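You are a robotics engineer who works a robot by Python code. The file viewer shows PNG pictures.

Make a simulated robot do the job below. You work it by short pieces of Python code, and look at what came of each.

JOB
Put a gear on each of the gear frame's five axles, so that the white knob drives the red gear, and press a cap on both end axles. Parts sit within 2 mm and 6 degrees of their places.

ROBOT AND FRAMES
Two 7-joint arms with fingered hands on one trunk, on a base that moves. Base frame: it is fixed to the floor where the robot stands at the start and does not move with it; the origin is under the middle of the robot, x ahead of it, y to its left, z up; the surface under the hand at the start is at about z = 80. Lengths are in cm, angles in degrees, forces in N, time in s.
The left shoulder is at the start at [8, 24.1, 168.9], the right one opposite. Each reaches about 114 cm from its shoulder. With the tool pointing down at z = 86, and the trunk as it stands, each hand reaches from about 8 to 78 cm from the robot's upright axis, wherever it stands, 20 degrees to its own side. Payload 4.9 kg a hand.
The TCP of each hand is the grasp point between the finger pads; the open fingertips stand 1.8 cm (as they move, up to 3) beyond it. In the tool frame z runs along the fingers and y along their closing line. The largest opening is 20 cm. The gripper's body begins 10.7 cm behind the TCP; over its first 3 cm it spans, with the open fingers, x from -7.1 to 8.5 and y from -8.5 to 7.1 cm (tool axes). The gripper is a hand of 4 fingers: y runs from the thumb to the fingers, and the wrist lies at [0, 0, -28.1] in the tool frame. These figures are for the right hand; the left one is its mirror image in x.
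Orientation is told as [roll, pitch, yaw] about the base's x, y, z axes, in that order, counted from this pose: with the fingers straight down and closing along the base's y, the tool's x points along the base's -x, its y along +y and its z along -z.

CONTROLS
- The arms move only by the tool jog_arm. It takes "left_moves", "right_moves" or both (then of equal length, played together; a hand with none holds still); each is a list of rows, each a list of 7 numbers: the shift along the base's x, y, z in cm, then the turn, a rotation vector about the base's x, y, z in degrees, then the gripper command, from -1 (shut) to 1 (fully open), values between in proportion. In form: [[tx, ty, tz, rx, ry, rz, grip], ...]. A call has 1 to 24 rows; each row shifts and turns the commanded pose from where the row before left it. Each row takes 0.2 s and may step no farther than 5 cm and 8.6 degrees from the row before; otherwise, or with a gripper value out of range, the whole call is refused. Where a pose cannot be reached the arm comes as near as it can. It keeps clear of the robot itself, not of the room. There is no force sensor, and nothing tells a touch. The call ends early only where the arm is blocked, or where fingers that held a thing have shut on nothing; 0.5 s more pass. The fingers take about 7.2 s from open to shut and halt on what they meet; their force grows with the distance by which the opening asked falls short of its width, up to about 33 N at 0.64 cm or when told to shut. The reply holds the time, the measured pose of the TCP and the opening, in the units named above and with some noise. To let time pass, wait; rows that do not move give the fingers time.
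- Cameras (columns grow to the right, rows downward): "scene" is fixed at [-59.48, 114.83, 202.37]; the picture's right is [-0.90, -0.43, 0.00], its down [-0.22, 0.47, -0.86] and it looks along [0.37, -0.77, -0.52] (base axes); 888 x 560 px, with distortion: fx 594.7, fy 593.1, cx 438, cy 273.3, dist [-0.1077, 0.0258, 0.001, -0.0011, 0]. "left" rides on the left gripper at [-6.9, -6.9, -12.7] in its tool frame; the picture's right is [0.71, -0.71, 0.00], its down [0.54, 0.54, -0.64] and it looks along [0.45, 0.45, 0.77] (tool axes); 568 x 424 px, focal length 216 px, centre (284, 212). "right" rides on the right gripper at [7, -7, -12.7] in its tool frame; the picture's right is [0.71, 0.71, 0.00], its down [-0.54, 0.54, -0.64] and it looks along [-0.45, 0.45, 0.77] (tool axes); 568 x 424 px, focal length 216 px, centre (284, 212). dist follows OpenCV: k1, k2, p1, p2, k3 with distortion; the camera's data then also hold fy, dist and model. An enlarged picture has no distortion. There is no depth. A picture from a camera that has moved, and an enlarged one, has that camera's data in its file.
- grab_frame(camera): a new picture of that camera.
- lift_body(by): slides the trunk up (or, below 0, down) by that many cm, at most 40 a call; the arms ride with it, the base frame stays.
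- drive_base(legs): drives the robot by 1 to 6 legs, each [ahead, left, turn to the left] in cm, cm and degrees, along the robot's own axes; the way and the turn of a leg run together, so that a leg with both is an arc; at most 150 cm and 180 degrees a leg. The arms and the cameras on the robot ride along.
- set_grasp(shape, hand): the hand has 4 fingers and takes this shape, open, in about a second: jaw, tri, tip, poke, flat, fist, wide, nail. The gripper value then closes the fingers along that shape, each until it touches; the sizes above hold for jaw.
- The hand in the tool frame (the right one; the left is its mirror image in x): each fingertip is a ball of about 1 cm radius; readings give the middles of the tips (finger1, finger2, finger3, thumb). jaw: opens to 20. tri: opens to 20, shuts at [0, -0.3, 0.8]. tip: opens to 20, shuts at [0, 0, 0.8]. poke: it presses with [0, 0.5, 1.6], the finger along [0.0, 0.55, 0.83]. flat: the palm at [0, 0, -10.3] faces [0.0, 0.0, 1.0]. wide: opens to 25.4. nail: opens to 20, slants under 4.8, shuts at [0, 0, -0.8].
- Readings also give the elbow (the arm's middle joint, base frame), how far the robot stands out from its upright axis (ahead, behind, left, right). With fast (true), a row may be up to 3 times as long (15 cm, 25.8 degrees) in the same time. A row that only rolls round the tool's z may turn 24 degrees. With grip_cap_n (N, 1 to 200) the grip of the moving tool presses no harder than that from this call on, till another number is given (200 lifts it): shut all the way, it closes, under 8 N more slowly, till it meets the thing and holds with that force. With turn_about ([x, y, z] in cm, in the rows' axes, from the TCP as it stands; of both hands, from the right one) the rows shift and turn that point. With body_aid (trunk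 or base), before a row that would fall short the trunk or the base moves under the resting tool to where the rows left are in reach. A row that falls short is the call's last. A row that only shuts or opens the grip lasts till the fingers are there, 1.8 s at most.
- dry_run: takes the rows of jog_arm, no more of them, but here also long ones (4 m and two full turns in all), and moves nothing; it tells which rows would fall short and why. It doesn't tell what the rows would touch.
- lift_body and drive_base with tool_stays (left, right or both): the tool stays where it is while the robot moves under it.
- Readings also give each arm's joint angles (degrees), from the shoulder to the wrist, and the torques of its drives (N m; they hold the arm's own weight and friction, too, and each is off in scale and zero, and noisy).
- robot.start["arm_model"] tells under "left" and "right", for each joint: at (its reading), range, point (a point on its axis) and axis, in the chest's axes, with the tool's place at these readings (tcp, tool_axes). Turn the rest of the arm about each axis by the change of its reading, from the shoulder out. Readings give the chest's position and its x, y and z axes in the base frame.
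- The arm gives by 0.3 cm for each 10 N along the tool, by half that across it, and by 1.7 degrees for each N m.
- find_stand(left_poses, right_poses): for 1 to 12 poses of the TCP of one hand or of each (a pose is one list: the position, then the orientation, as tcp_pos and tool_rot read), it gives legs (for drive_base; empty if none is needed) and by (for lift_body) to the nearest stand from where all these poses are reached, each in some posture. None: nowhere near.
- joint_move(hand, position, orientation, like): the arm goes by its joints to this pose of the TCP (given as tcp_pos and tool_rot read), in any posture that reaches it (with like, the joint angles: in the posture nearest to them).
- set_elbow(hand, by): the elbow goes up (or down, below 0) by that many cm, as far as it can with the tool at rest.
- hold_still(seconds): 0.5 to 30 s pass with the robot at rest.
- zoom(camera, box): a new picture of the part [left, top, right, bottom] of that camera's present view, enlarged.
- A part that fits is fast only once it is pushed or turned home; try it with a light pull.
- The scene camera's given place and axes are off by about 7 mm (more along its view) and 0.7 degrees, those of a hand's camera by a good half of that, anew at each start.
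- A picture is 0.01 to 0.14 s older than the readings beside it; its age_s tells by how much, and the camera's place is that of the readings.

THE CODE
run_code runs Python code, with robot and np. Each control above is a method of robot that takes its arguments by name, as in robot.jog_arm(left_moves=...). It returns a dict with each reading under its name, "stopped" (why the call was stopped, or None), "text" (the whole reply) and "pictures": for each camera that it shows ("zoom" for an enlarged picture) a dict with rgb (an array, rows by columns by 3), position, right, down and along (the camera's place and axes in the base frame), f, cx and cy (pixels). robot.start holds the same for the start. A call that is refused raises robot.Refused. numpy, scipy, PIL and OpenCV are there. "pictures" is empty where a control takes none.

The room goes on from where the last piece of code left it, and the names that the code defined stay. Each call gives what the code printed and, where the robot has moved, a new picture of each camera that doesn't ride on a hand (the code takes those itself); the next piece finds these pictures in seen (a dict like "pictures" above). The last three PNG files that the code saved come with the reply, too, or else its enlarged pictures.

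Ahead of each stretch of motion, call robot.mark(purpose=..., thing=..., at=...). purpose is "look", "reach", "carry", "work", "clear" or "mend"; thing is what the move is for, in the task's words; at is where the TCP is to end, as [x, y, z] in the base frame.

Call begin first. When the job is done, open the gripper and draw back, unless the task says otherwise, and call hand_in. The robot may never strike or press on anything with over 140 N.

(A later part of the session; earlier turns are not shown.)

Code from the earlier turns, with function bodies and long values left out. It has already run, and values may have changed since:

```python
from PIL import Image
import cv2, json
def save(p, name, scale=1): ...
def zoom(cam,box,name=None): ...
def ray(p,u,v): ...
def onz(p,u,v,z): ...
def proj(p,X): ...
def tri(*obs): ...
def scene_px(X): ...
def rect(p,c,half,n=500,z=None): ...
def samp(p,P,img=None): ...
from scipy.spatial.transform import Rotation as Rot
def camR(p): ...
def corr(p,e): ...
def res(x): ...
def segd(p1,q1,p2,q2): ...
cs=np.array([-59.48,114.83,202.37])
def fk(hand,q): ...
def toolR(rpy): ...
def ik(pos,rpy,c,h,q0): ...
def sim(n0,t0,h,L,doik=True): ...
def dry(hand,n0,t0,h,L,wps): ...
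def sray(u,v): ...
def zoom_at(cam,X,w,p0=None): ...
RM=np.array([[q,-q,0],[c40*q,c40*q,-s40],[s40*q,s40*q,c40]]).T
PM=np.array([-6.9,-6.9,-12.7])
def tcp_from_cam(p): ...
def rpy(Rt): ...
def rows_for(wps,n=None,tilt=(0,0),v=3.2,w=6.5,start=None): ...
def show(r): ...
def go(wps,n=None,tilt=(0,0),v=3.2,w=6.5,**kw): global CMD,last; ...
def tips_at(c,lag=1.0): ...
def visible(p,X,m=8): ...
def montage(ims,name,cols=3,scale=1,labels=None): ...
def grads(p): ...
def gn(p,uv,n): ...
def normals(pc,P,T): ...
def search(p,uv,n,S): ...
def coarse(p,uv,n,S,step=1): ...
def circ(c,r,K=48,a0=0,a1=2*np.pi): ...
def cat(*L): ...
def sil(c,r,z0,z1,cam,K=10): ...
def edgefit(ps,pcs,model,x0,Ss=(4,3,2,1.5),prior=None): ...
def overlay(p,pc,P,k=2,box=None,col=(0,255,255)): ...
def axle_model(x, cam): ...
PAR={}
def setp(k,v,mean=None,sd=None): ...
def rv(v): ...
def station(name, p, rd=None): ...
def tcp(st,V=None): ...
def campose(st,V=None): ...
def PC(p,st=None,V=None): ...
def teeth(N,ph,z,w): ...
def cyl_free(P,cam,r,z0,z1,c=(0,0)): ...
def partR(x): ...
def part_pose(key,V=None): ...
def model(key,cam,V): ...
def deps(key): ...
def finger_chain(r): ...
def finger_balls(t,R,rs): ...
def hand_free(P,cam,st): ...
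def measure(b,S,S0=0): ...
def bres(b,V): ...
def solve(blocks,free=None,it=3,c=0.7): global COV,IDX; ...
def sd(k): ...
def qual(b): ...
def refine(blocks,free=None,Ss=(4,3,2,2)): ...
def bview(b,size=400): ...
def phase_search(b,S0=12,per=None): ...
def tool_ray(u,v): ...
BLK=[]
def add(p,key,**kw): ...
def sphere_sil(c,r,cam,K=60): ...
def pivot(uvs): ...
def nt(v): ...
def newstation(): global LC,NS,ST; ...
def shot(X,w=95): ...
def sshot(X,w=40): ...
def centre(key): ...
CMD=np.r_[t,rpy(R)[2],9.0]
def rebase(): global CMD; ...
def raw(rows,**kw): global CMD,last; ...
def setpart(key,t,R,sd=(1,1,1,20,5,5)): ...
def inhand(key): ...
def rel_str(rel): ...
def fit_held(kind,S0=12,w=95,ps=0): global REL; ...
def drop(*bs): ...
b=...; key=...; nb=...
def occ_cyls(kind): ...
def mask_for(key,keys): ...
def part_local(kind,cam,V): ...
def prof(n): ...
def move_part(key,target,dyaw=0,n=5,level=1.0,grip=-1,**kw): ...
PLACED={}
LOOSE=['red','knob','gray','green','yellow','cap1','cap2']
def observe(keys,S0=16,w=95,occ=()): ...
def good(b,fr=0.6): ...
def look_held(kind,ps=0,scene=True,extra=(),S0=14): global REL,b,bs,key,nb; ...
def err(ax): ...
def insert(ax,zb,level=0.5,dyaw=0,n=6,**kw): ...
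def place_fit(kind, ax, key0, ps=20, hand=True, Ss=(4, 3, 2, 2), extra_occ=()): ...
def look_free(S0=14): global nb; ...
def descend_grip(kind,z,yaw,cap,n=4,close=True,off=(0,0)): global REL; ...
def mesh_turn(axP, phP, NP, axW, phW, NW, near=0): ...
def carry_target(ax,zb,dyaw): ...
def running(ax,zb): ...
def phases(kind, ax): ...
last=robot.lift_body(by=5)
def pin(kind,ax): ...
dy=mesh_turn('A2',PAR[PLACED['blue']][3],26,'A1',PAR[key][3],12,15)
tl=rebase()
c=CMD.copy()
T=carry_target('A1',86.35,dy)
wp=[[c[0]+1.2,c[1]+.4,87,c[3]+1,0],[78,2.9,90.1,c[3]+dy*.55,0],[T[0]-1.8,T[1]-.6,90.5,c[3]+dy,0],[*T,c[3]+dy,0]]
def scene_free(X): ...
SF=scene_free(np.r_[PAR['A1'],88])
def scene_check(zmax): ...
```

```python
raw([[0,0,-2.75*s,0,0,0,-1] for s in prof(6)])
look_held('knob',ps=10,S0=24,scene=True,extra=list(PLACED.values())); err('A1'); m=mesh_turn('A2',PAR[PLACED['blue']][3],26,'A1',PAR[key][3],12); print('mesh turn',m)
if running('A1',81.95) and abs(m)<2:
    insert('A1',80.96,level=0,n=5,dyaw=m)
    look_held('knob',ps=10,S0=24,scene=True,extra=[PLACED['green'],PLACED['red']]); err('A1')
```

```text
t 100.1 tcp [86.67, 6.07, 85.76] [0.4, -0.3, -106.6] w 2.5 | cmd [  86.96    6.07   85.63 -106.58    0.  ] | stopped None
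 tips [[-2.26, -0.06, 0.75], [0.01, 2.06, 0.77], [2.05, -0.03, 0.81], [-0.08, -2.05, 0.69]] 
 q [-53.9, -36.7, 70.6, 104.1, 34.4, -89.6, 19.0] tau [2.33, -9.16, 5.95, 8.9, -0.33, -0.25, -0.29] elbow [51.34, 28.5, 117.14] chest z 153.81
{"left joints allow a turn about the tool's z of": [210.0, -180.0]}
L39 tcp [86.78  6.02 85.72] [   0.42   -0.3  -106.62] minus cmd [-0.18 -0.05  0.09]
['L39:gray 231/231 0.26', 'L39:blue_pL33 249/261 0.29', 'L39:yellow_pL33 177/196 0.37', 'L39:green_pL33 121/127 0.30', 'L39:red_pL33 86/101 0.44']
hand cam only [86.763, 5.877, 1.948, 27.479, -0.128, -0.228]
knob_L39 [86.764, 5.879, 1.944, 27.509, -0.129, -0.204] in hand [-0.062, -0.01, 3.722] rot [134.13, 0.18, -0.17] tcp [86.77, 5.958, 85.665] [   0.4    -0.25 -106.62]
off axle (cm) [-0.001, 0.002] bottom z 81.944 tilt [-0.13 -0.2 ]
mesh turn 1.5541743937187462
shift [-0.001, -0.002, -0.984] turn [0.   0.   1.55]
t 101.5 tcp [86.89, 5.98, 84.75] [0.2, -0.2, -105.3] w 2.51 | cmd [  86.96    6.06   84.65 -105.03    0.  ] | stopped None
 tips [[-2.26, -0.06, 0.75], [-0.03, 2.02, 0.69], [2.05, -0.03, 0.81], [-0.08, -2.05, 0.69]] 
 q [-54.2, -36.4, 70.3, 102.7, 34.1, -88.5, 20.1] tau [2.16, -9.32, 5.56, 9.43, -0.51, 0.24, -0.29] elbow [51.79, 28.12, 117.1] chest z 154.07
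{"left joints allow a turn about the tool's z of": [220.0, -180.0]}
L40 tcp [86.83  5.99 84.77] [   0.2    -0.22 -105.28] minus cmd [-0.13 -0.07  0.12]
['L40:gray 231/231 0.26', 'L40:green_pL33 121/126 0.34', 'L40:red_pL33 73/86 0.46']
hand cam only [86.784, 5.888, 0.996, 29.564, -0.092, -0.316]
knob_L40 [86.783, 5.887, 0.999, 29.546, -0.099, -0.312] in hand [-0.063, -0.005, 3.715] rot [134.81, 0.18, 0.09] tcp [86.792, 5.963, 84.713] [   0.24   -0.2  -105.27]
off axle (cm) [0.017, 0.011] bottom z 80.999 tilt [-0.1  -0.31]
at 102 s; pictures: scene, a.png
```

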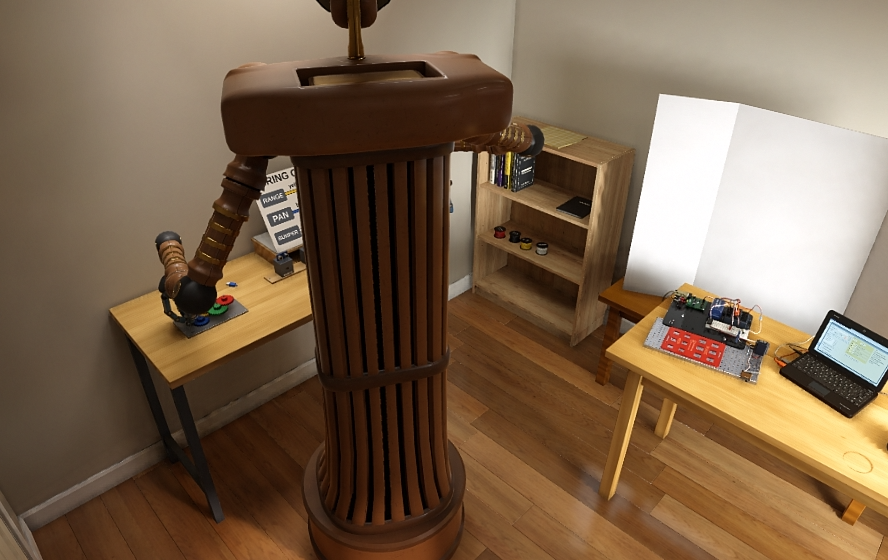

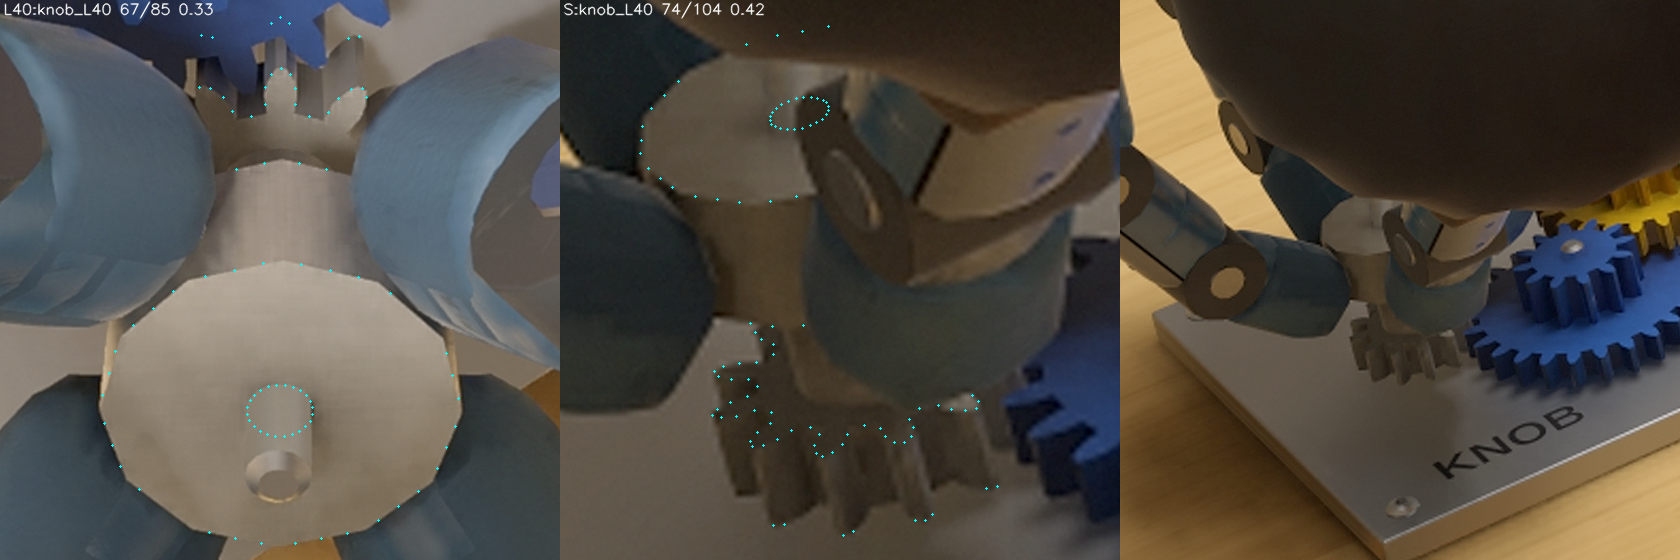

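```python
KK=key; g=PAR['cap1']; print(g)
tl=rebase(); c=CMD.copy()
robot.mark(purpose='clear',thing='white knob',at=[c[0],c[1],88.2])
raw([[0,0,0,0,0,0,-0.62]]); c=CMD.copy()
rr=np.linalg.norm(np.array(last['left_fingertips'])[:,:2],axis=1)
if rr.min()>2.5:
    robot.mark(purpose='reach',thing='cap',at=[g[0],g[1],81.85])
    wp=[[c[0],c[1],87.9,c[3],3.8],[c[0]+1.8,c[1]-3.2,88.7,c[3]-4,3.6],[g[0]-2.2,g[1]+4.2,87,-137,2.4],[g[0],g[1],84.1,-140,2.4]]
    go(wp,n=16,tilt=tl)
    PLACED['knob']='knob_p'; setp('knob_p',PAR[KK]); pin('knob','A1'); look_free(20); print(PAR['cap1'],PAR['C'])
    montage([bview(x,500) for x in nb],'a.png',3); save(sshot([*PAR['A3'],83],45),'b.png',1.3); save(LC,'l.png',1.5)
```

```text
[101.27 -22.51   0.     0.     0.     0.  ]
t 102.7 tcp [86.9, 6.02, 84.73] [0.3, -0.2, -105.3] w 3.88 | cmd [  86.79    5.96   84.71 -105.27    3.8 ] | stopped None
 tips [[-2.88, -0.02, 0.75], [-0.01, 2.8, 0.8], [2.77, 0.07, 0.83], [0.0, -2.78, 0.78]] 
 q [-54.2, -36.4, 70.3, 102.7, 34.1, -88.5, 20.1] tau [1.75, -9.5, 5.85, 10.2, -0.31, 0.24, -0.36] elbow [51.79, 28.12, 117.1] chest z 154.07
{"left joints allow a turn about the tool's z of": [220.0, -180.0]}
t 105.8 tcp [98.83, -17.56, 86.97] [0.1, 0.2, -135.8] w 2.61 | cmd [ 101.27  -22.51   84.1  -140.      2.4 ] | stopped None
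 tips [[-1.76, -0.03, 0.48], [0.02, 1.68, 0.51], [1.76, -0.02, 0.48], [-0.09, -1.8, 0.61]] 
 q [-105.8, -44.7, 92.4, 79.9, 44.6, -84.3, 9.0] tau [1.59, -19.19, 8.27, 8.74, -0.37, 0.33, -0.32] elbow [72.38, 14.53, 122.35] chest z 153.91
{'left hand out of reach, approached as far as the arm can': 'row 13 (row 13: joint 1 at its end (1 is at the shoulder); short by 1.0 cm and 1.0 degrees)', "left joints allow a turn about the tool's z of": [180.0, -160.0]}
L41 tcp [ 98.78 -17.53  86.91] [   0.08    0.19 -135.9 ] minus cmd [-2.49  4.98  2.81]
['L41:gray 140/143 0.30']
tcp [98.812, -17.559, 86.934] [   0.08    0.2  -135.92]
[101.27 -22.51   0.    -0.     0.     0.  ] [0.69 1.27 0.1 ]
at 106 s; pictures: scene, a.png, b.png, l.png
```

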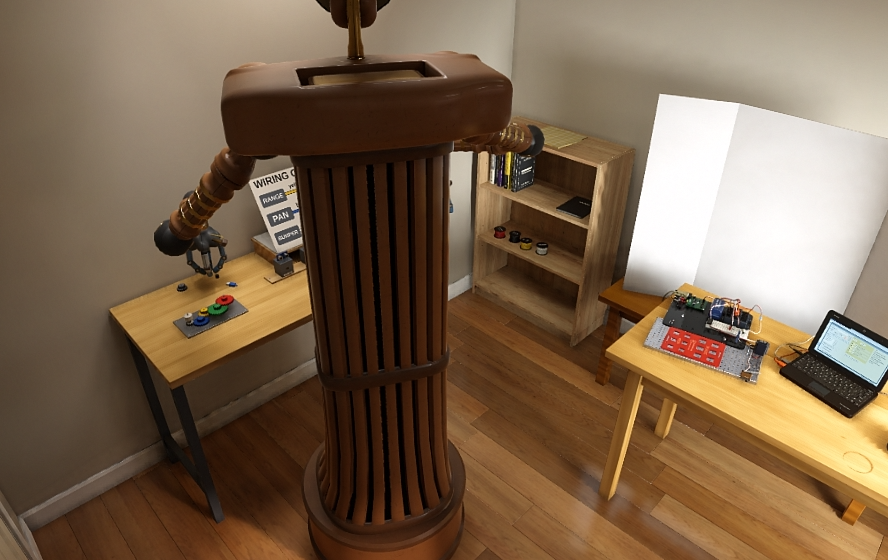

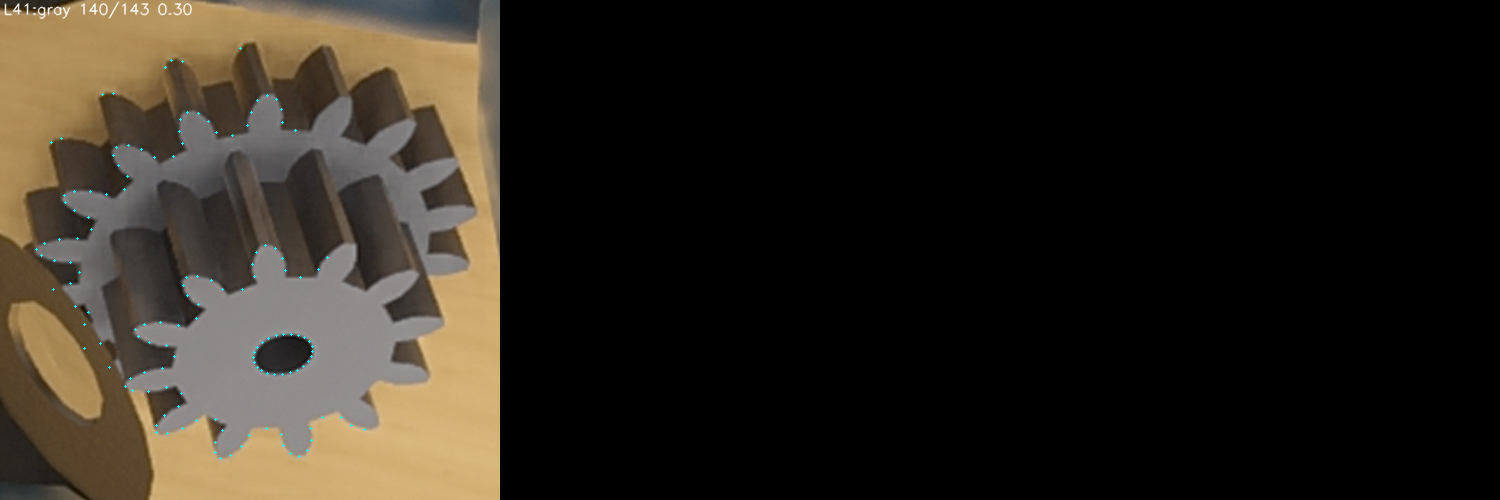

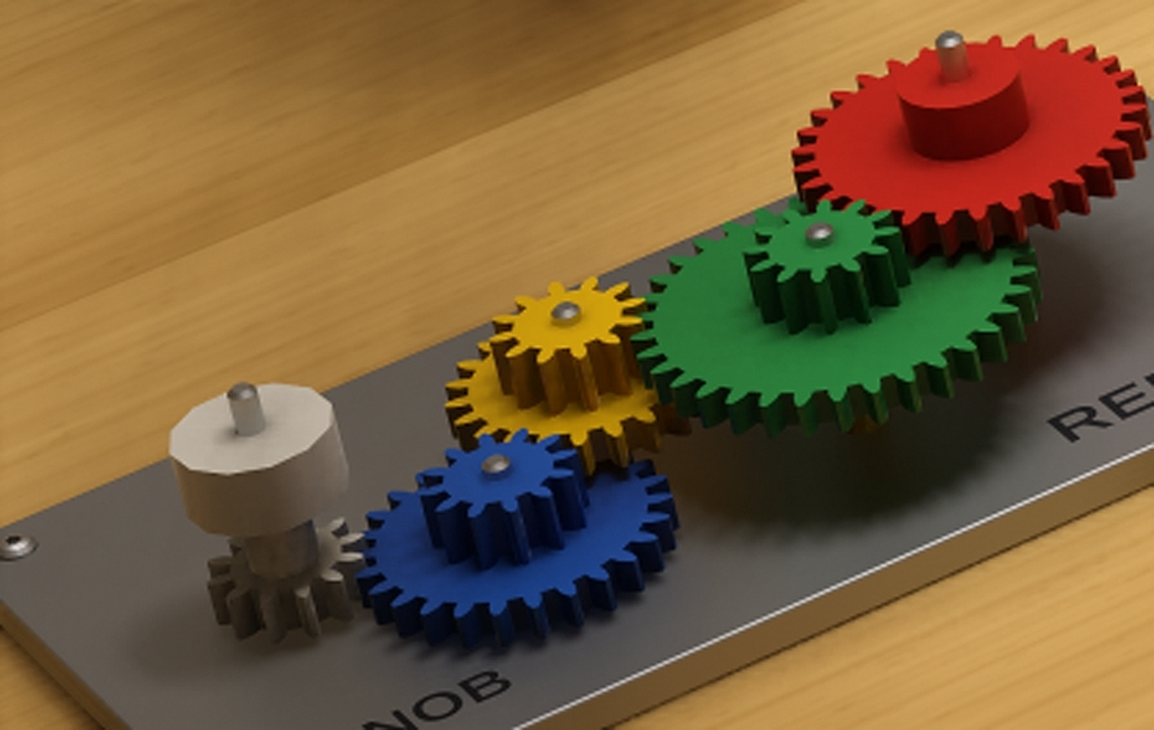

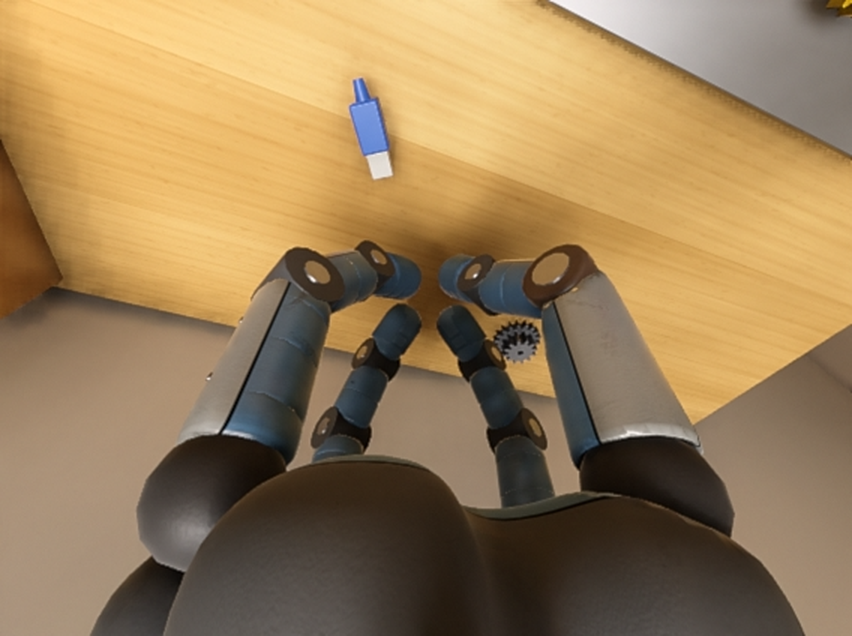

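```python
def jac(q):
    t,R,P=fk('left',q); J=np.zeros((6,7))
    for i in range(7):
        q2=q.copy(); q2[i]+=0.01; t2,R2,_=fk('left',q2); J[:,i]=np.r_[t2-t,np.degrees(Rot.from_matrix(R2@R.T).as_rotvec())]/0.01
    return t,R,P,J
def track(q,seq):
    out=[]
    for a,b_ in zip(seq[:-1],seq[1:]):
        mn=999
        for s in np.linspace(0,1,12)[1:]:
            x=np.array(a)+(np.array(b_)-np.array(a))*s; Rc=rv([0,0,x[4]]); c=np.array([19.4,-6.4,153.9]); p=Rc.T@(x[:3]-c); Rd=Rc.T@toolR([0,0,x[3]])
            for _ in range(2):
                t,R,P,J=jac(q); q=q+np.linalg.pinv(J)@np.r_[p-t,np.degrees(Rot.from_matrix(Rd@R.T).as_rotvec())]
            mn=min(mn,q[0])
        print('  ',b_,q.round(),'min j1',round(mn),'elbow',(c+Rc@fk('left',q)[2][3]).round())
q=np.array(last['left_joint angles'],float)
for h in (-85,-95):
    print(h,'right hand',np.array([19.2,-6.3,0])+rv([0,0,h])@[60,-31.7,101],'right elbow',np.array([19.2,-6.3,0])+rv([0,0,h])@[30,-59.6,137])
    track(q,[[98.8,-17.6,86.9,-136,-47.9],[98.8,-17.6,86.9,-136,h],[101.3,-22.5,81.9,-140,h],[82.2,-7.2,89,-140,h],[64,-54,81.9,-155,h],[86.8,5.9,88,-140,h]])
```

```text
-85 right hand [ -7.15 -68.83 101.  ] right elbow [-37.56 -41.38 137.  ]
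   [98.8, -17.6, 86.9, -136, -85] [-46. -45.  83.  89.  45. -84.  -1.] min j1 -101 elbow [ 68.   9. 122.]
   [101.3, -22.5, 81.9, -140, -85] [-58. -44.  86.  76.  45. -78.  -4.] min j1 -58 elbow [ 71.   4. 122.]
   [82.2, -7.2, 89, -140, -85] [-13. -50.  59. 115.  41. -85.  -3.] min j1 -53 elbow [ 52.  21. 124.]
   [64, -54, 81.9, -155, -85] [-51.   5.  76.  95.  -5. -97.  -5.] min j1 -51 elbow [ 44. -18. 109.]
   [86.8, 5.9, 88, -140, -85] [-14. -62.  61. 104.  54. -72. -14.] min j1 -54 elbow [ 54.  26. 131.]
-95 right hand [-17.61 -63.31 101.  ] right elbow [-42.79 -30.99 137.  ]
   [98.8, -17.6, 86.9, -136, -95] [-33. -47.  83.  87.  47. -83.  -5.] min j1 -99 elbow [ 66.   7. 123.]
   [101.3, -22.5, 81.9, -140, -95] [-45. -46.  86.  75.  47. -77.  -8.] min j1 -45 elbow [ 70.   2. 122.]
   [82.2, -7.2, 89, -140, -95] [ -0. -52.  61. 113.  44. -84.  -9.] min j1 -40 elbow [ 50.  18. 125.]
   [64, -54, 81.9, -155, -95] [-36.  -7.  64. 100.   6. -97.   3.] min j1 -36 elbow [ 48. -16. 109.]
   [86.8, 5.9, 88, -140, -95] [ -2. -61.  64. 100.  55. -73. -21.] min j1 -34 elbow [ 51.  22. 131.]
at 106 s; pictures: none, as the robot has not moved
```

```python
g=PAR['cap1']
robot.mark(purpose='reach',thing='cap',at=[g[0],g[1],81.85])
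last=robot.drive_base(legs=[[0,0,-40]],tool_stays='left'); show(last); print(last['robot x, y, heading'],last['right_tcp_pos'])
CMD[4]=2.4; look_free(20); tl=rebase()
def dry_abs(wps):
    W=np.array([CMD[:4]]+[list(w) for w in wps],float); D=np.diff(W,axis=0)
    return robot.dry_run(left_moves=[[*map(float,d[:3]),0,0,float(d[3]),float(CMD[4]/10-1)] for d in D])
d=dry_abs([[g[0],g[1],84.1,-140],[g[0],g[1],81.8,-140],[82.2,-7.2,89.5,-140],[64,-54,88,-155],[64,-54,81.8,-155],[86.8,5.9,89,-140]]); print(d['text'][:300])
```

```text
t 111.7 tcp [98.91, -17.46, 87.22] [0.2, 0.0, -136.1] w 2.42 | cmd [ 101.27  -22.51   84.1  -140.      2.4 ] | stopped None
 tips [[-2.2, -0.01, 0.86], [0.0, 2.3, 0.9], [2.15, 0.0, 0.78], [-0.02, -2.19, 0.92]] 
 q [-42.1, -46.1, 83.0, 88.4, 46.1, -83.5, -2.3] tau [1.5, -17.73, 9.45, 8.1, -0.33, 0.24, -0.23] elbow [67.1, 8.76, 122.35] chest z 153.95
[19.42, -6.08, -87.9] [-9.94, -67.17, 101.02]
L42 tcp [ 98.82 -17.47  87.11] [   0.18    0.   -136.03] minus cmd [-2.45  5.04  3.01]
['L42:gray 165/169 0.33']
tcp [98.826, -17.515, 87.079] [   0.17   -0.   -136.06]
every row is in reach
left fingertips at the last pose, as now bent (base frame): [[85.1, 4.4, 88.2], [88.2, 4.2, 88.2], [88.5, 7.3, 88.2], [85.4, 7.5, 88.1]]
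at 112 s; pictures: scene, 425_zoom.png
```

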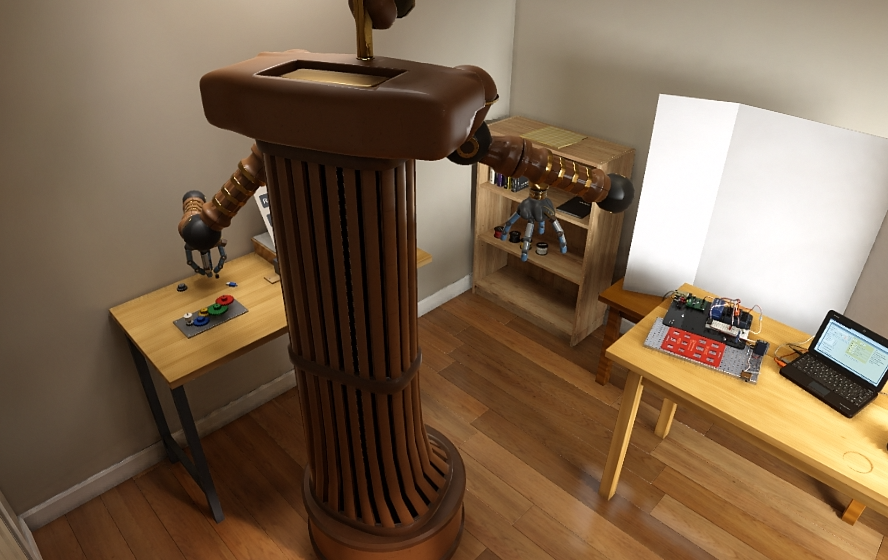

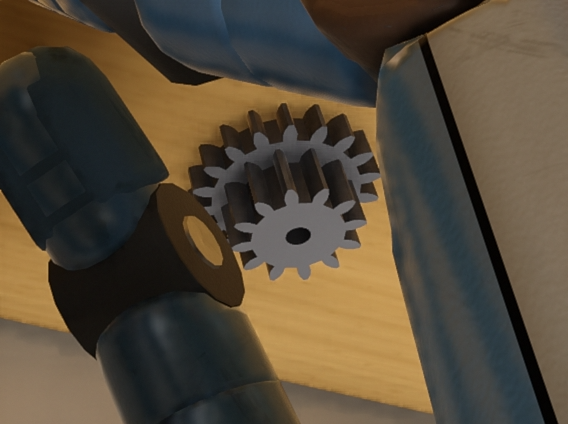

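```python
g=PAR['cap1']
go([[g[0],g[1],83.7,-140,2.4]],n=5,tilt=tl)
look_free(20); print(PAR['cap1'],PAR['C'])
montage([bview(x,600) for x in nb],'a.png',2); save(shot(centre('cap1')),'l.png',2)
```

```text
t 113.8 tcp [101.41, -22.6, 83.73] [0.2, 0.1, -139.6] w 2.42 | cmd [ 101.27  -22.51   83.7  -140.      2.4 ] | stopped None
 tips [[-2.2, -0.01, 0.86], [0.0, 2.3, 0.9], [2.15, 0.0, 0.78], [-0.02, -2.19, 0.92]] 
 q [-52.8, -45.8, 85.9, 78.6, 46.6, -78.9, -4.5] tau [2.2, -19.09, 8.76, 8.44, -0.37, 0.22, -0.22] elbow [70.81, 3.94, 122.45] chest z 153.95
{"left joints allow a turn about the tool's z of": [180.0, -200.0]}
L43 tcp [101.31 -22.54  83.74] [   0.16    0.09 -139.67] minus cmd [ 0.04 -0.03  0.04]
['L43:cap1 38/38 0.17']
tcp [101.277, -22.509, 83.758] [   0.15    0.09 -139.67]
[101.27 -22.51   0.    -0.     0.     0.  ] [0.69 1.27 0.1 ]
at 114 s; pictures: scene, a.png, l.png
```

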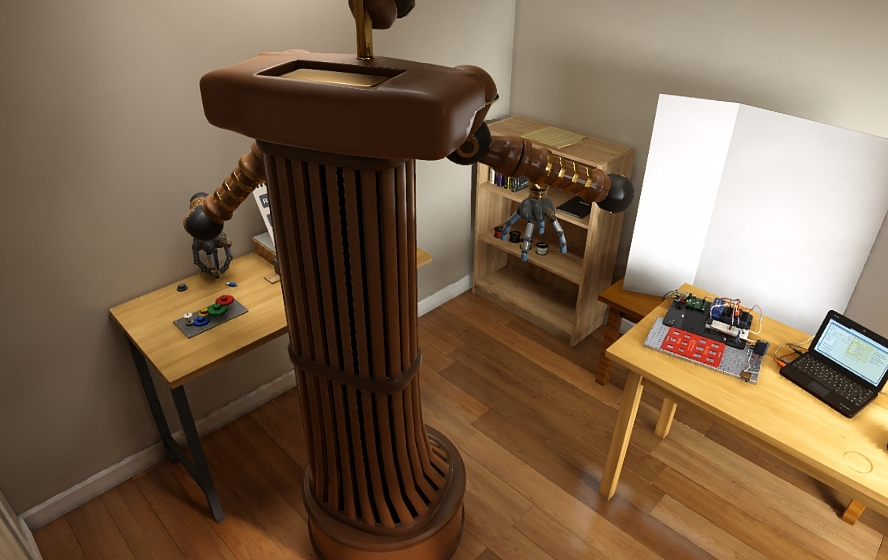

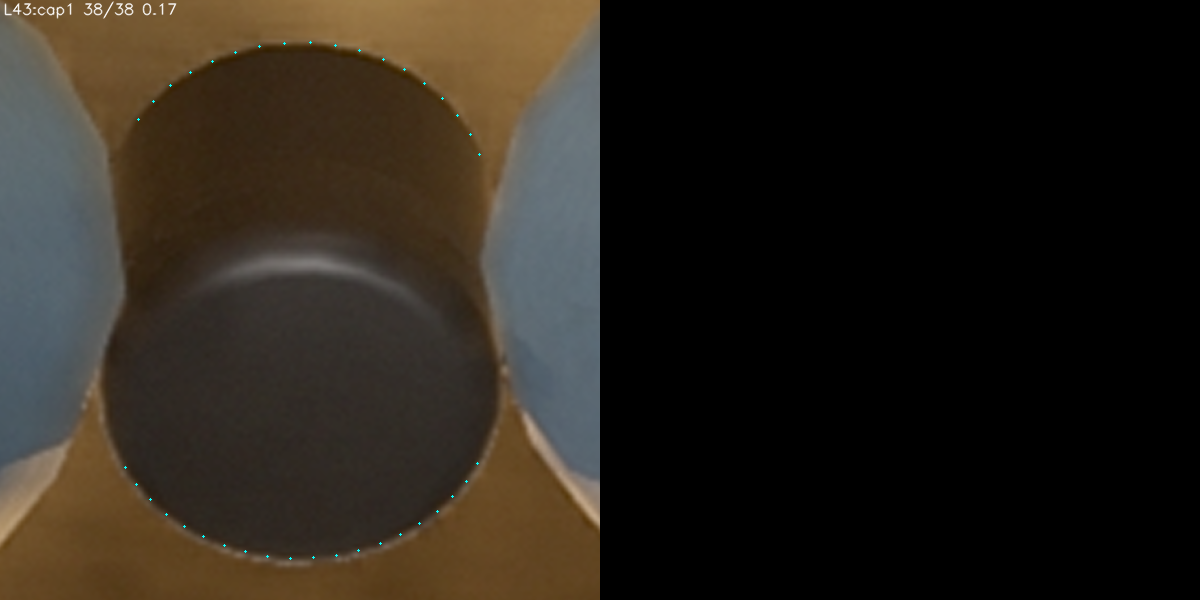

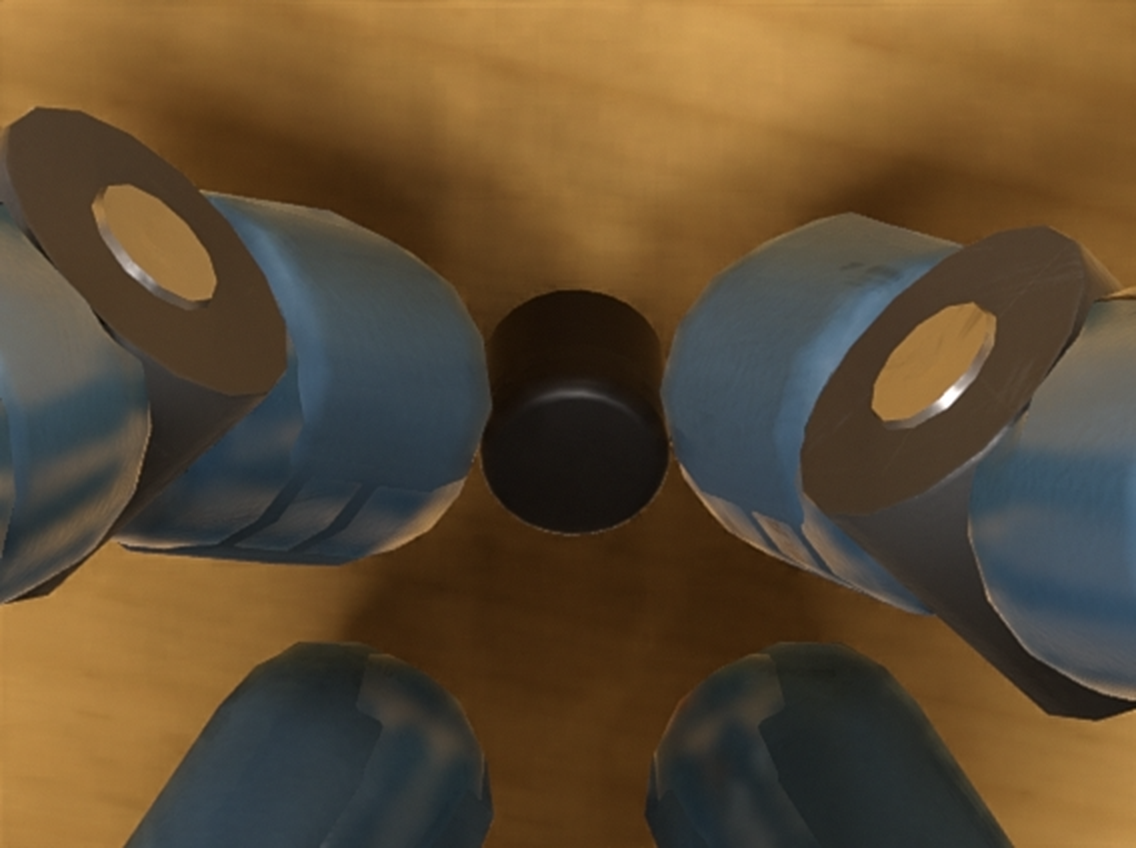

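```python
robot.mark(purpose='reach',thing='cap',at=[*PAR['cap1'][:2],81.85])
descend_grip('cap1',81.78,-139.7,5,close=False)
look_free(20); REL=inhand('cap1'); print(rel_str(REL))
P_before=shot(centre('cap1')); t,R=tcp(ST)
def gam(p,g=0.55): return (255*(p['rgb']/255.)**g).astype(np.uint8)
if np.linalg.norm(REL[0][:2])<0.15 and 81.72<t[2]<81.93:
    raw([[0,0,0,0,0,0,-1]],grip_cap_n=5); LOOSE.remove('cap1')
    newstation(); P_after=shot(centre('cap1')); montage([gam(P_before),gam(P_after)],'a.png',2,1.4); Image.fromarray(gam(sshot(centre('cap1'),40))).save('b.png')
else: save(P_before,'a.png',2)
```

```text
t 114.9 tcp [101.21, -22.56, 81.93] [0.1, 0.1, -139.6] w 2.46 | cmd [ 101.27  -22.51   81.78 -139.7     2.4 ] | stopped None
 tips [[-2.2, -0.01, 0.86], [0.0, 2.3, 0.9], [2.15, 0.0, 0.78], [-0.02, -2.19, 0.86]] 
 q [-53.9, -45.1, 85.8, 75.8, 46.3, -77.0, -5.3] tau [0.88, -17.85, 7.75, 5.95, -0.16, 0.51, -0.31] elbow [70.69, 3.07, 122.13] chest z 153.96
{"left joints allow a turn about the tool's z of": [180.0, -200.0]}
L44 tcp [101.18 -22.5   81.91] [   0.01    0.1  -139.63] minus cmd [-0.09  0.01  0.13]
['L44:cap1 46/56 0.45']
tcp [101.29, -22.483, 81.793] [   0.01    0.11 -139.63]
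in hand [-0.041, 0.005, 1.793] rot [139.63, -0.11, -0.01]
t 116.2 tcp [101.24, -22.6, 81.92] [0.2, 0.1, -139.6] w 1.0 | cmd [ 101.27  -22.51   81.78 -139.7     0.  ] | stopped None
 tips [[-1.52, -0.1, 0.81], [0.05, 1.59, 0.73], [1.41, 0.01, 0.86], [-0.01, -1.33, 0.8]] 
 q [-53.8, -45.0, 85.8, 75.9, 46.3, -76.9, -5.3] tau [1.24, -18.01, 6.76, 6.87, -0.36, 0.32, -0.26] elbow [70.69, 3.07, 122.13] chest z 153.95
{"left joints allow a turn about the tool's z of": [180.0, -200.0]}
L45 tcp [101.22 -22.54  81.9 ] [   0.13    0.11 -139.64] minus cmd [-0.05 -0.03  0.12]
at 116 s; pictures: scene, a.png, b.png
```

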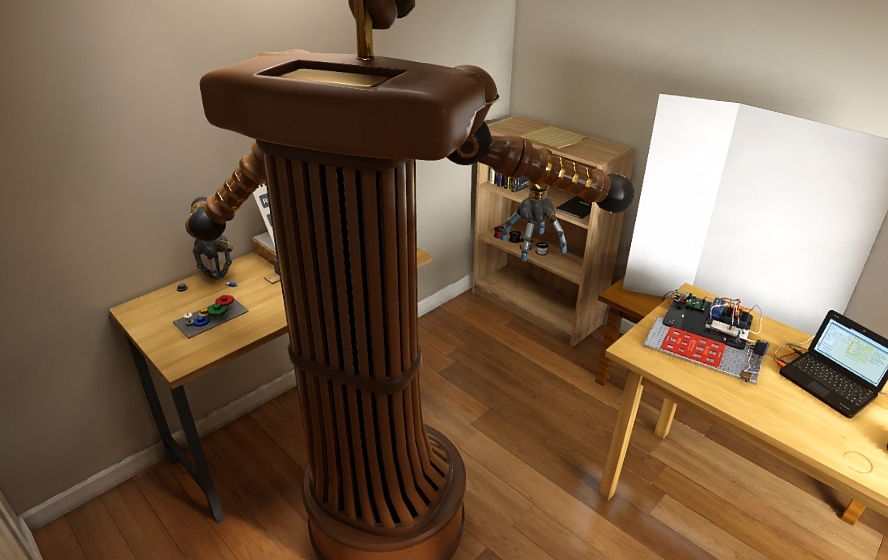

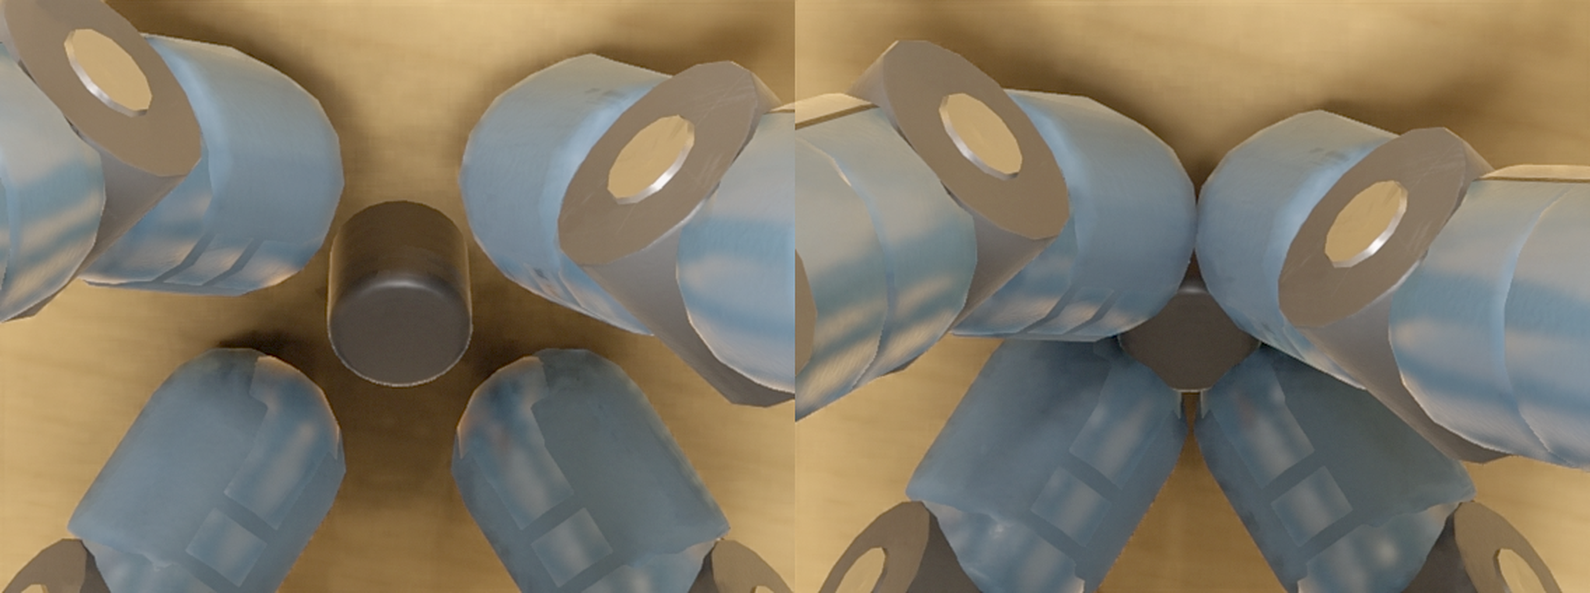

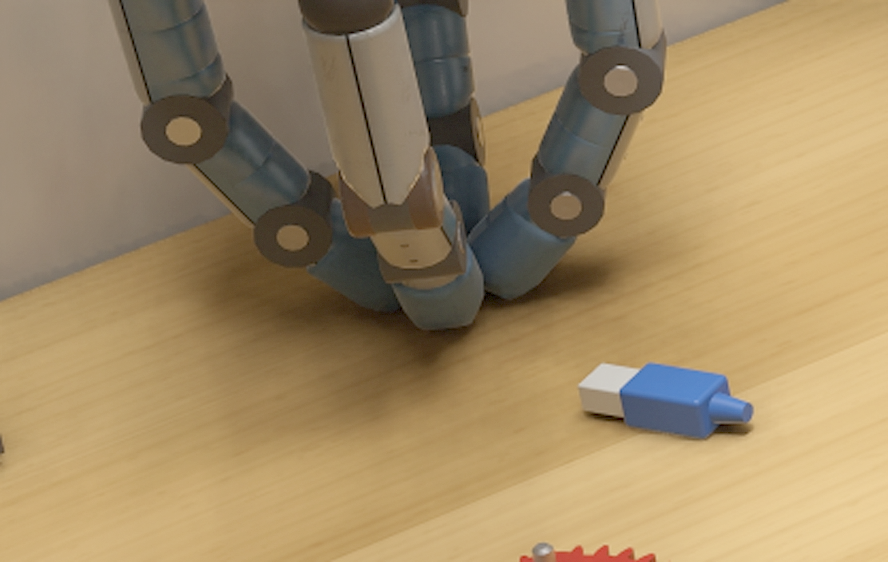

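```python
def toolcam(p):
    e=PAR['Eleft']; R=RM@rv(e[3:]); return dict(position=PM+RM@e[:3],right=R[:,0],down=R[:,1],along=R[:,2],f=p['f'],cx=p['cx']-.5,cy=p['cy']-.5,rgb=p['rgb'])
def capview(ztop=0.6,half=1.1,n=660,avg=4):
    # the plane of the cap's top, seen in the tool frame: picture right = (x-y), down = (x+y), over root 2
    ps=[zoom('left',[240,165,334,235]) for _ in range(avg)]; p=dict(ps[0]); I=np.mean([q_['rgb']/q_['rgb'].mean() for q_ in ps],0)*60
    pc=toolcam(p); g=np.linspace(-half,half,n); U,V=np.meshgrid(g,g); P=np.stack([(U+V)*q2,(V-U)*q2,np.full_like(U,ztop)],-1); uv=proj(pc,P).astype(np.float32)
    im=cv2.remap(I.astype(np.float32),uv[...,0],uv[...,1],cv2.INTER_CUBIC); return (255*np.clip(im/160,0,1)**0.6).astype(np.uint8)
q2=np.sqrt(.5)
def ring(im,c=(0,0),r=0.675,half=1.1):
    im=im.copy(); n=im.shape[0]; k=(n-1)/(2*half); u=(c[0]-c[1])*q2; v=(c[0]+c[1])*q2
    for a in np.arange(0,360,5): cv2.circle(im,(int(round((u+half+r*np.cos(np.radians(a)))*k)),int(round((v+half+r*np.sin(np.radians(a)))*k))),1,(0,255,0),-1)
    return im
CV0=capview()
pc=toolcam(P_before); g_=np.linspace(-1.1,1.1,660); U,V=np.meshgrid(g_,g_); uv=proj(pc,np.stack([(U+V)*q2,(V-U)*q2,0*U+0.6],-1)).astype(np.float32)
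CVb=cv2.remap(gam(P_before),uv[...,0],uv[...,1],cv2.INTER_CUBIC)
montage([ring(CVb),ring(CV0)],'a.png',2)
```

```text
at 116 s; pictures: a.png
```

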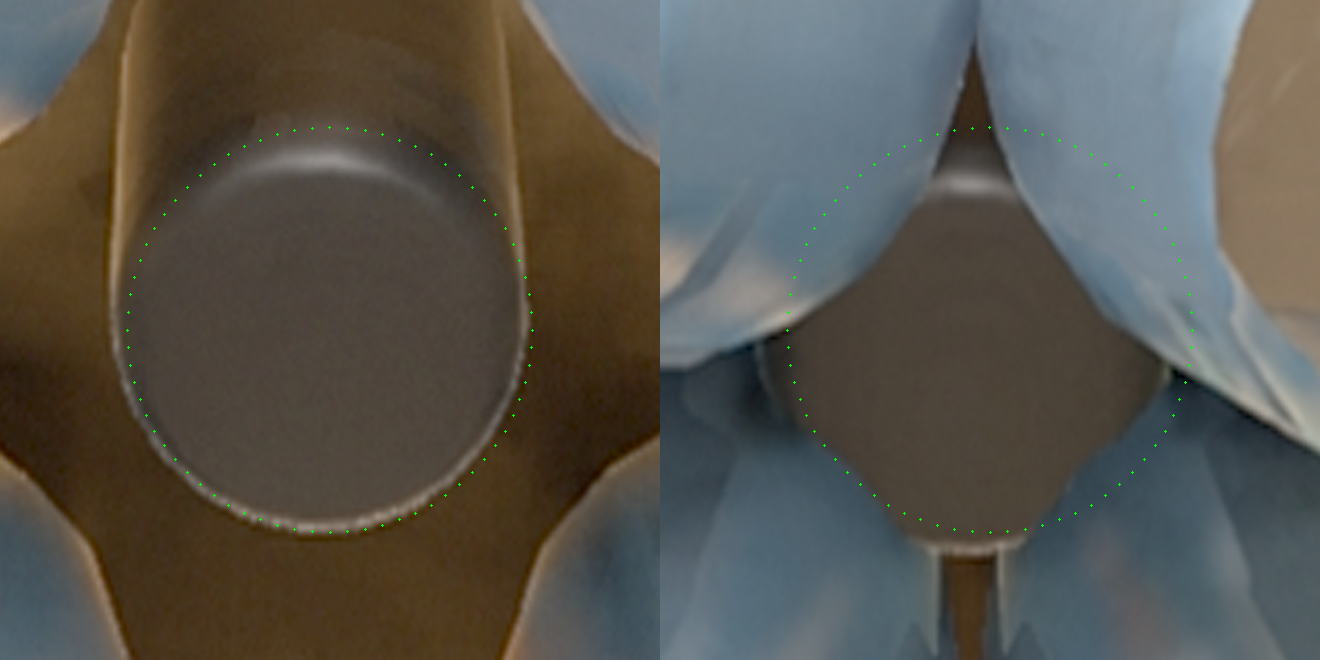

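```python
drop(*[x for x in BLK if x['p']['st']=='L44'])
AXOF={'knob':'A1','blue':'A2','yellow':'A3','green':'A4','red':'A5'}
def refit_all(hand=False):
    bb=[]
    for kind in ('red','green','yellow','blue','knob'):
        bb+=place_fit(kind,AXOF[kind],PLACED[kind],ps={'red':6,'green':6,'yellow':10,'blue':10,'knob':30}[kind],hand=hand); pin(kind,AXOF[kind])
    return bb
refit_all()
CAPB=np.array([0.0,0.125,1.84])
tl=rebase(); c=CMD.copy(); T=np.r_[PAR['A5'],87.4]-toolR([0,0,c[3]])@CAPB
robot.mark(purpose='carry',thing='cap',at=[T[0],T[1],87.9])
wp=[[c[0]-.6,c[1]+.4,85,c[3],0],[92,-15,88.9,c[3],0],[T[0]+1.6,T[1]-1.3,89.7,c[3],0],[*T,c[3],0]]
go(wp,n=14,tilt=tl)
def look_frame():
    global nb
    newstation(); nb=[]
    for k in ['gray']+list(PLACED.values()):
        cc=centre(k)
        if not visible(LC,cc,4): continue
        m0=mask_for(k,list(PLACED.values())); a=PAR[k][:2].copy(); m=lambda P,cam,m0=m0,a=a:m0(P,cam)&(np.linalg.norm(P[:,:2]-a,axis=1)>0.4)
        pc=PC(LC); P,T_,vis=model(k,pc['position'],PAR); uv=proj(pc,P)
        if (vis&hand_free(P,pc['position'],ST)&m(P,pc['position'])&((uv[:,1]<300)|(uv[:,0]<70)|(uv[:,0]>520))).sum()<35: continue
        b_=add(shot(cc,100),k,mask=m); measure(b_,4,10); nb.append(b_)
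    solve(nb,['P'+ST],c=5); refine(nb,['P'+ST]); print([qual(x) for x in nb]); drop(*[x for x in nb if not good(x,0.6)]); nb=[x for x in nb if good(x,0.6)]
    refine(nb,['P'+ST],(2,)); t,R=tcp(ST); print('tcp',t.round(3).tolist(),rpy(R),'+-',sd('P'+ST)[:3].round(3).tolist())
def cap_err(ax):
    t,R=tcp(ST); X=t+R@CAPB; print('cap bottom off axle',(X[:2]-PAR[ax]).round(3).tolist(),'z',round(X[2],3)); return X
look_frame(); cap_err('A5'); CV1=capview(); montage([ring(CV0),ring(CV1)],'a.png',2); save(LC,'l.png',1.5); Image.fromarray(gam(sshot([*PAR['A5'],87],40))).save('b.png')
```

```text
red_pL45 z 84.0 phase -7.8 tilt [ 0.06 -0.03] ['S:red_pL45 254/277 0.39']
green_pL45 z 82.99 phase 71.1 tilt [-0.04 -0.02] ['S:green_pL45 298/308 0.33']
yellow_pL45 z 82.0 phase -95.3 tilt [-0.04  0.04] ['S:yellow_pL45 162/165 0.31']
blue_pL45 z 81.01 phase 115.5 tilt [-0.05 -0.04] ['S:blue_pL45 242/246 0.32']
knob_pL45 z 80.99 phase 29.3 tilt [-0.13  0.08] ['S:knob_pL45 126/135 0.36']
t 120.0 tcp [82.18, -7.09, 89.08] [0.0, -0.3, -139.7] w 0.91 | cmd [  82.12   -7.12   89.24 -139.64    0.  ] | stopped None
 tips [[-1.47, -0.03, 0.91], [0.05, 1.59, 0.73], [1.41, 0.01, 0.86], [-0.01, -1.33, 0.8]] 
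 q [-9.5, -51.4, 59.9, 114.2, 43.1, -84.2, -5.0] tau [1.52, -12.32, 9.22, 9.45, -0.35, 0.19, -0.4] elbow [51.5, 19.8, 124.37] chest z 153.83
{"left joints allow a turn about the tool's z of": [180.0, -220.0]}
L46 tcp [82.16 -6.96 89.  ] [  -0.05   -0.2  -139.71] minus cmd [ 0.04  0.16 -0.24]
['L46:gray 202/206 0.25', 'L46:blue_pL45 128/133 0.59', 'L46:green_pL45 134/138 0.45', 'L46:red_pL45 113/123 0.42', 'L46:knob_pL45 51/52 0.25']
tcp [82.164, -6.98, 89.026] [   0.     -0.16 -139.72] +- [0.003, 0.003, 0.008]
cap bottom off axle [0.035, 0.137] z 87.186
at 120 s; pictures: scene, a.png, l.png, b.png
```

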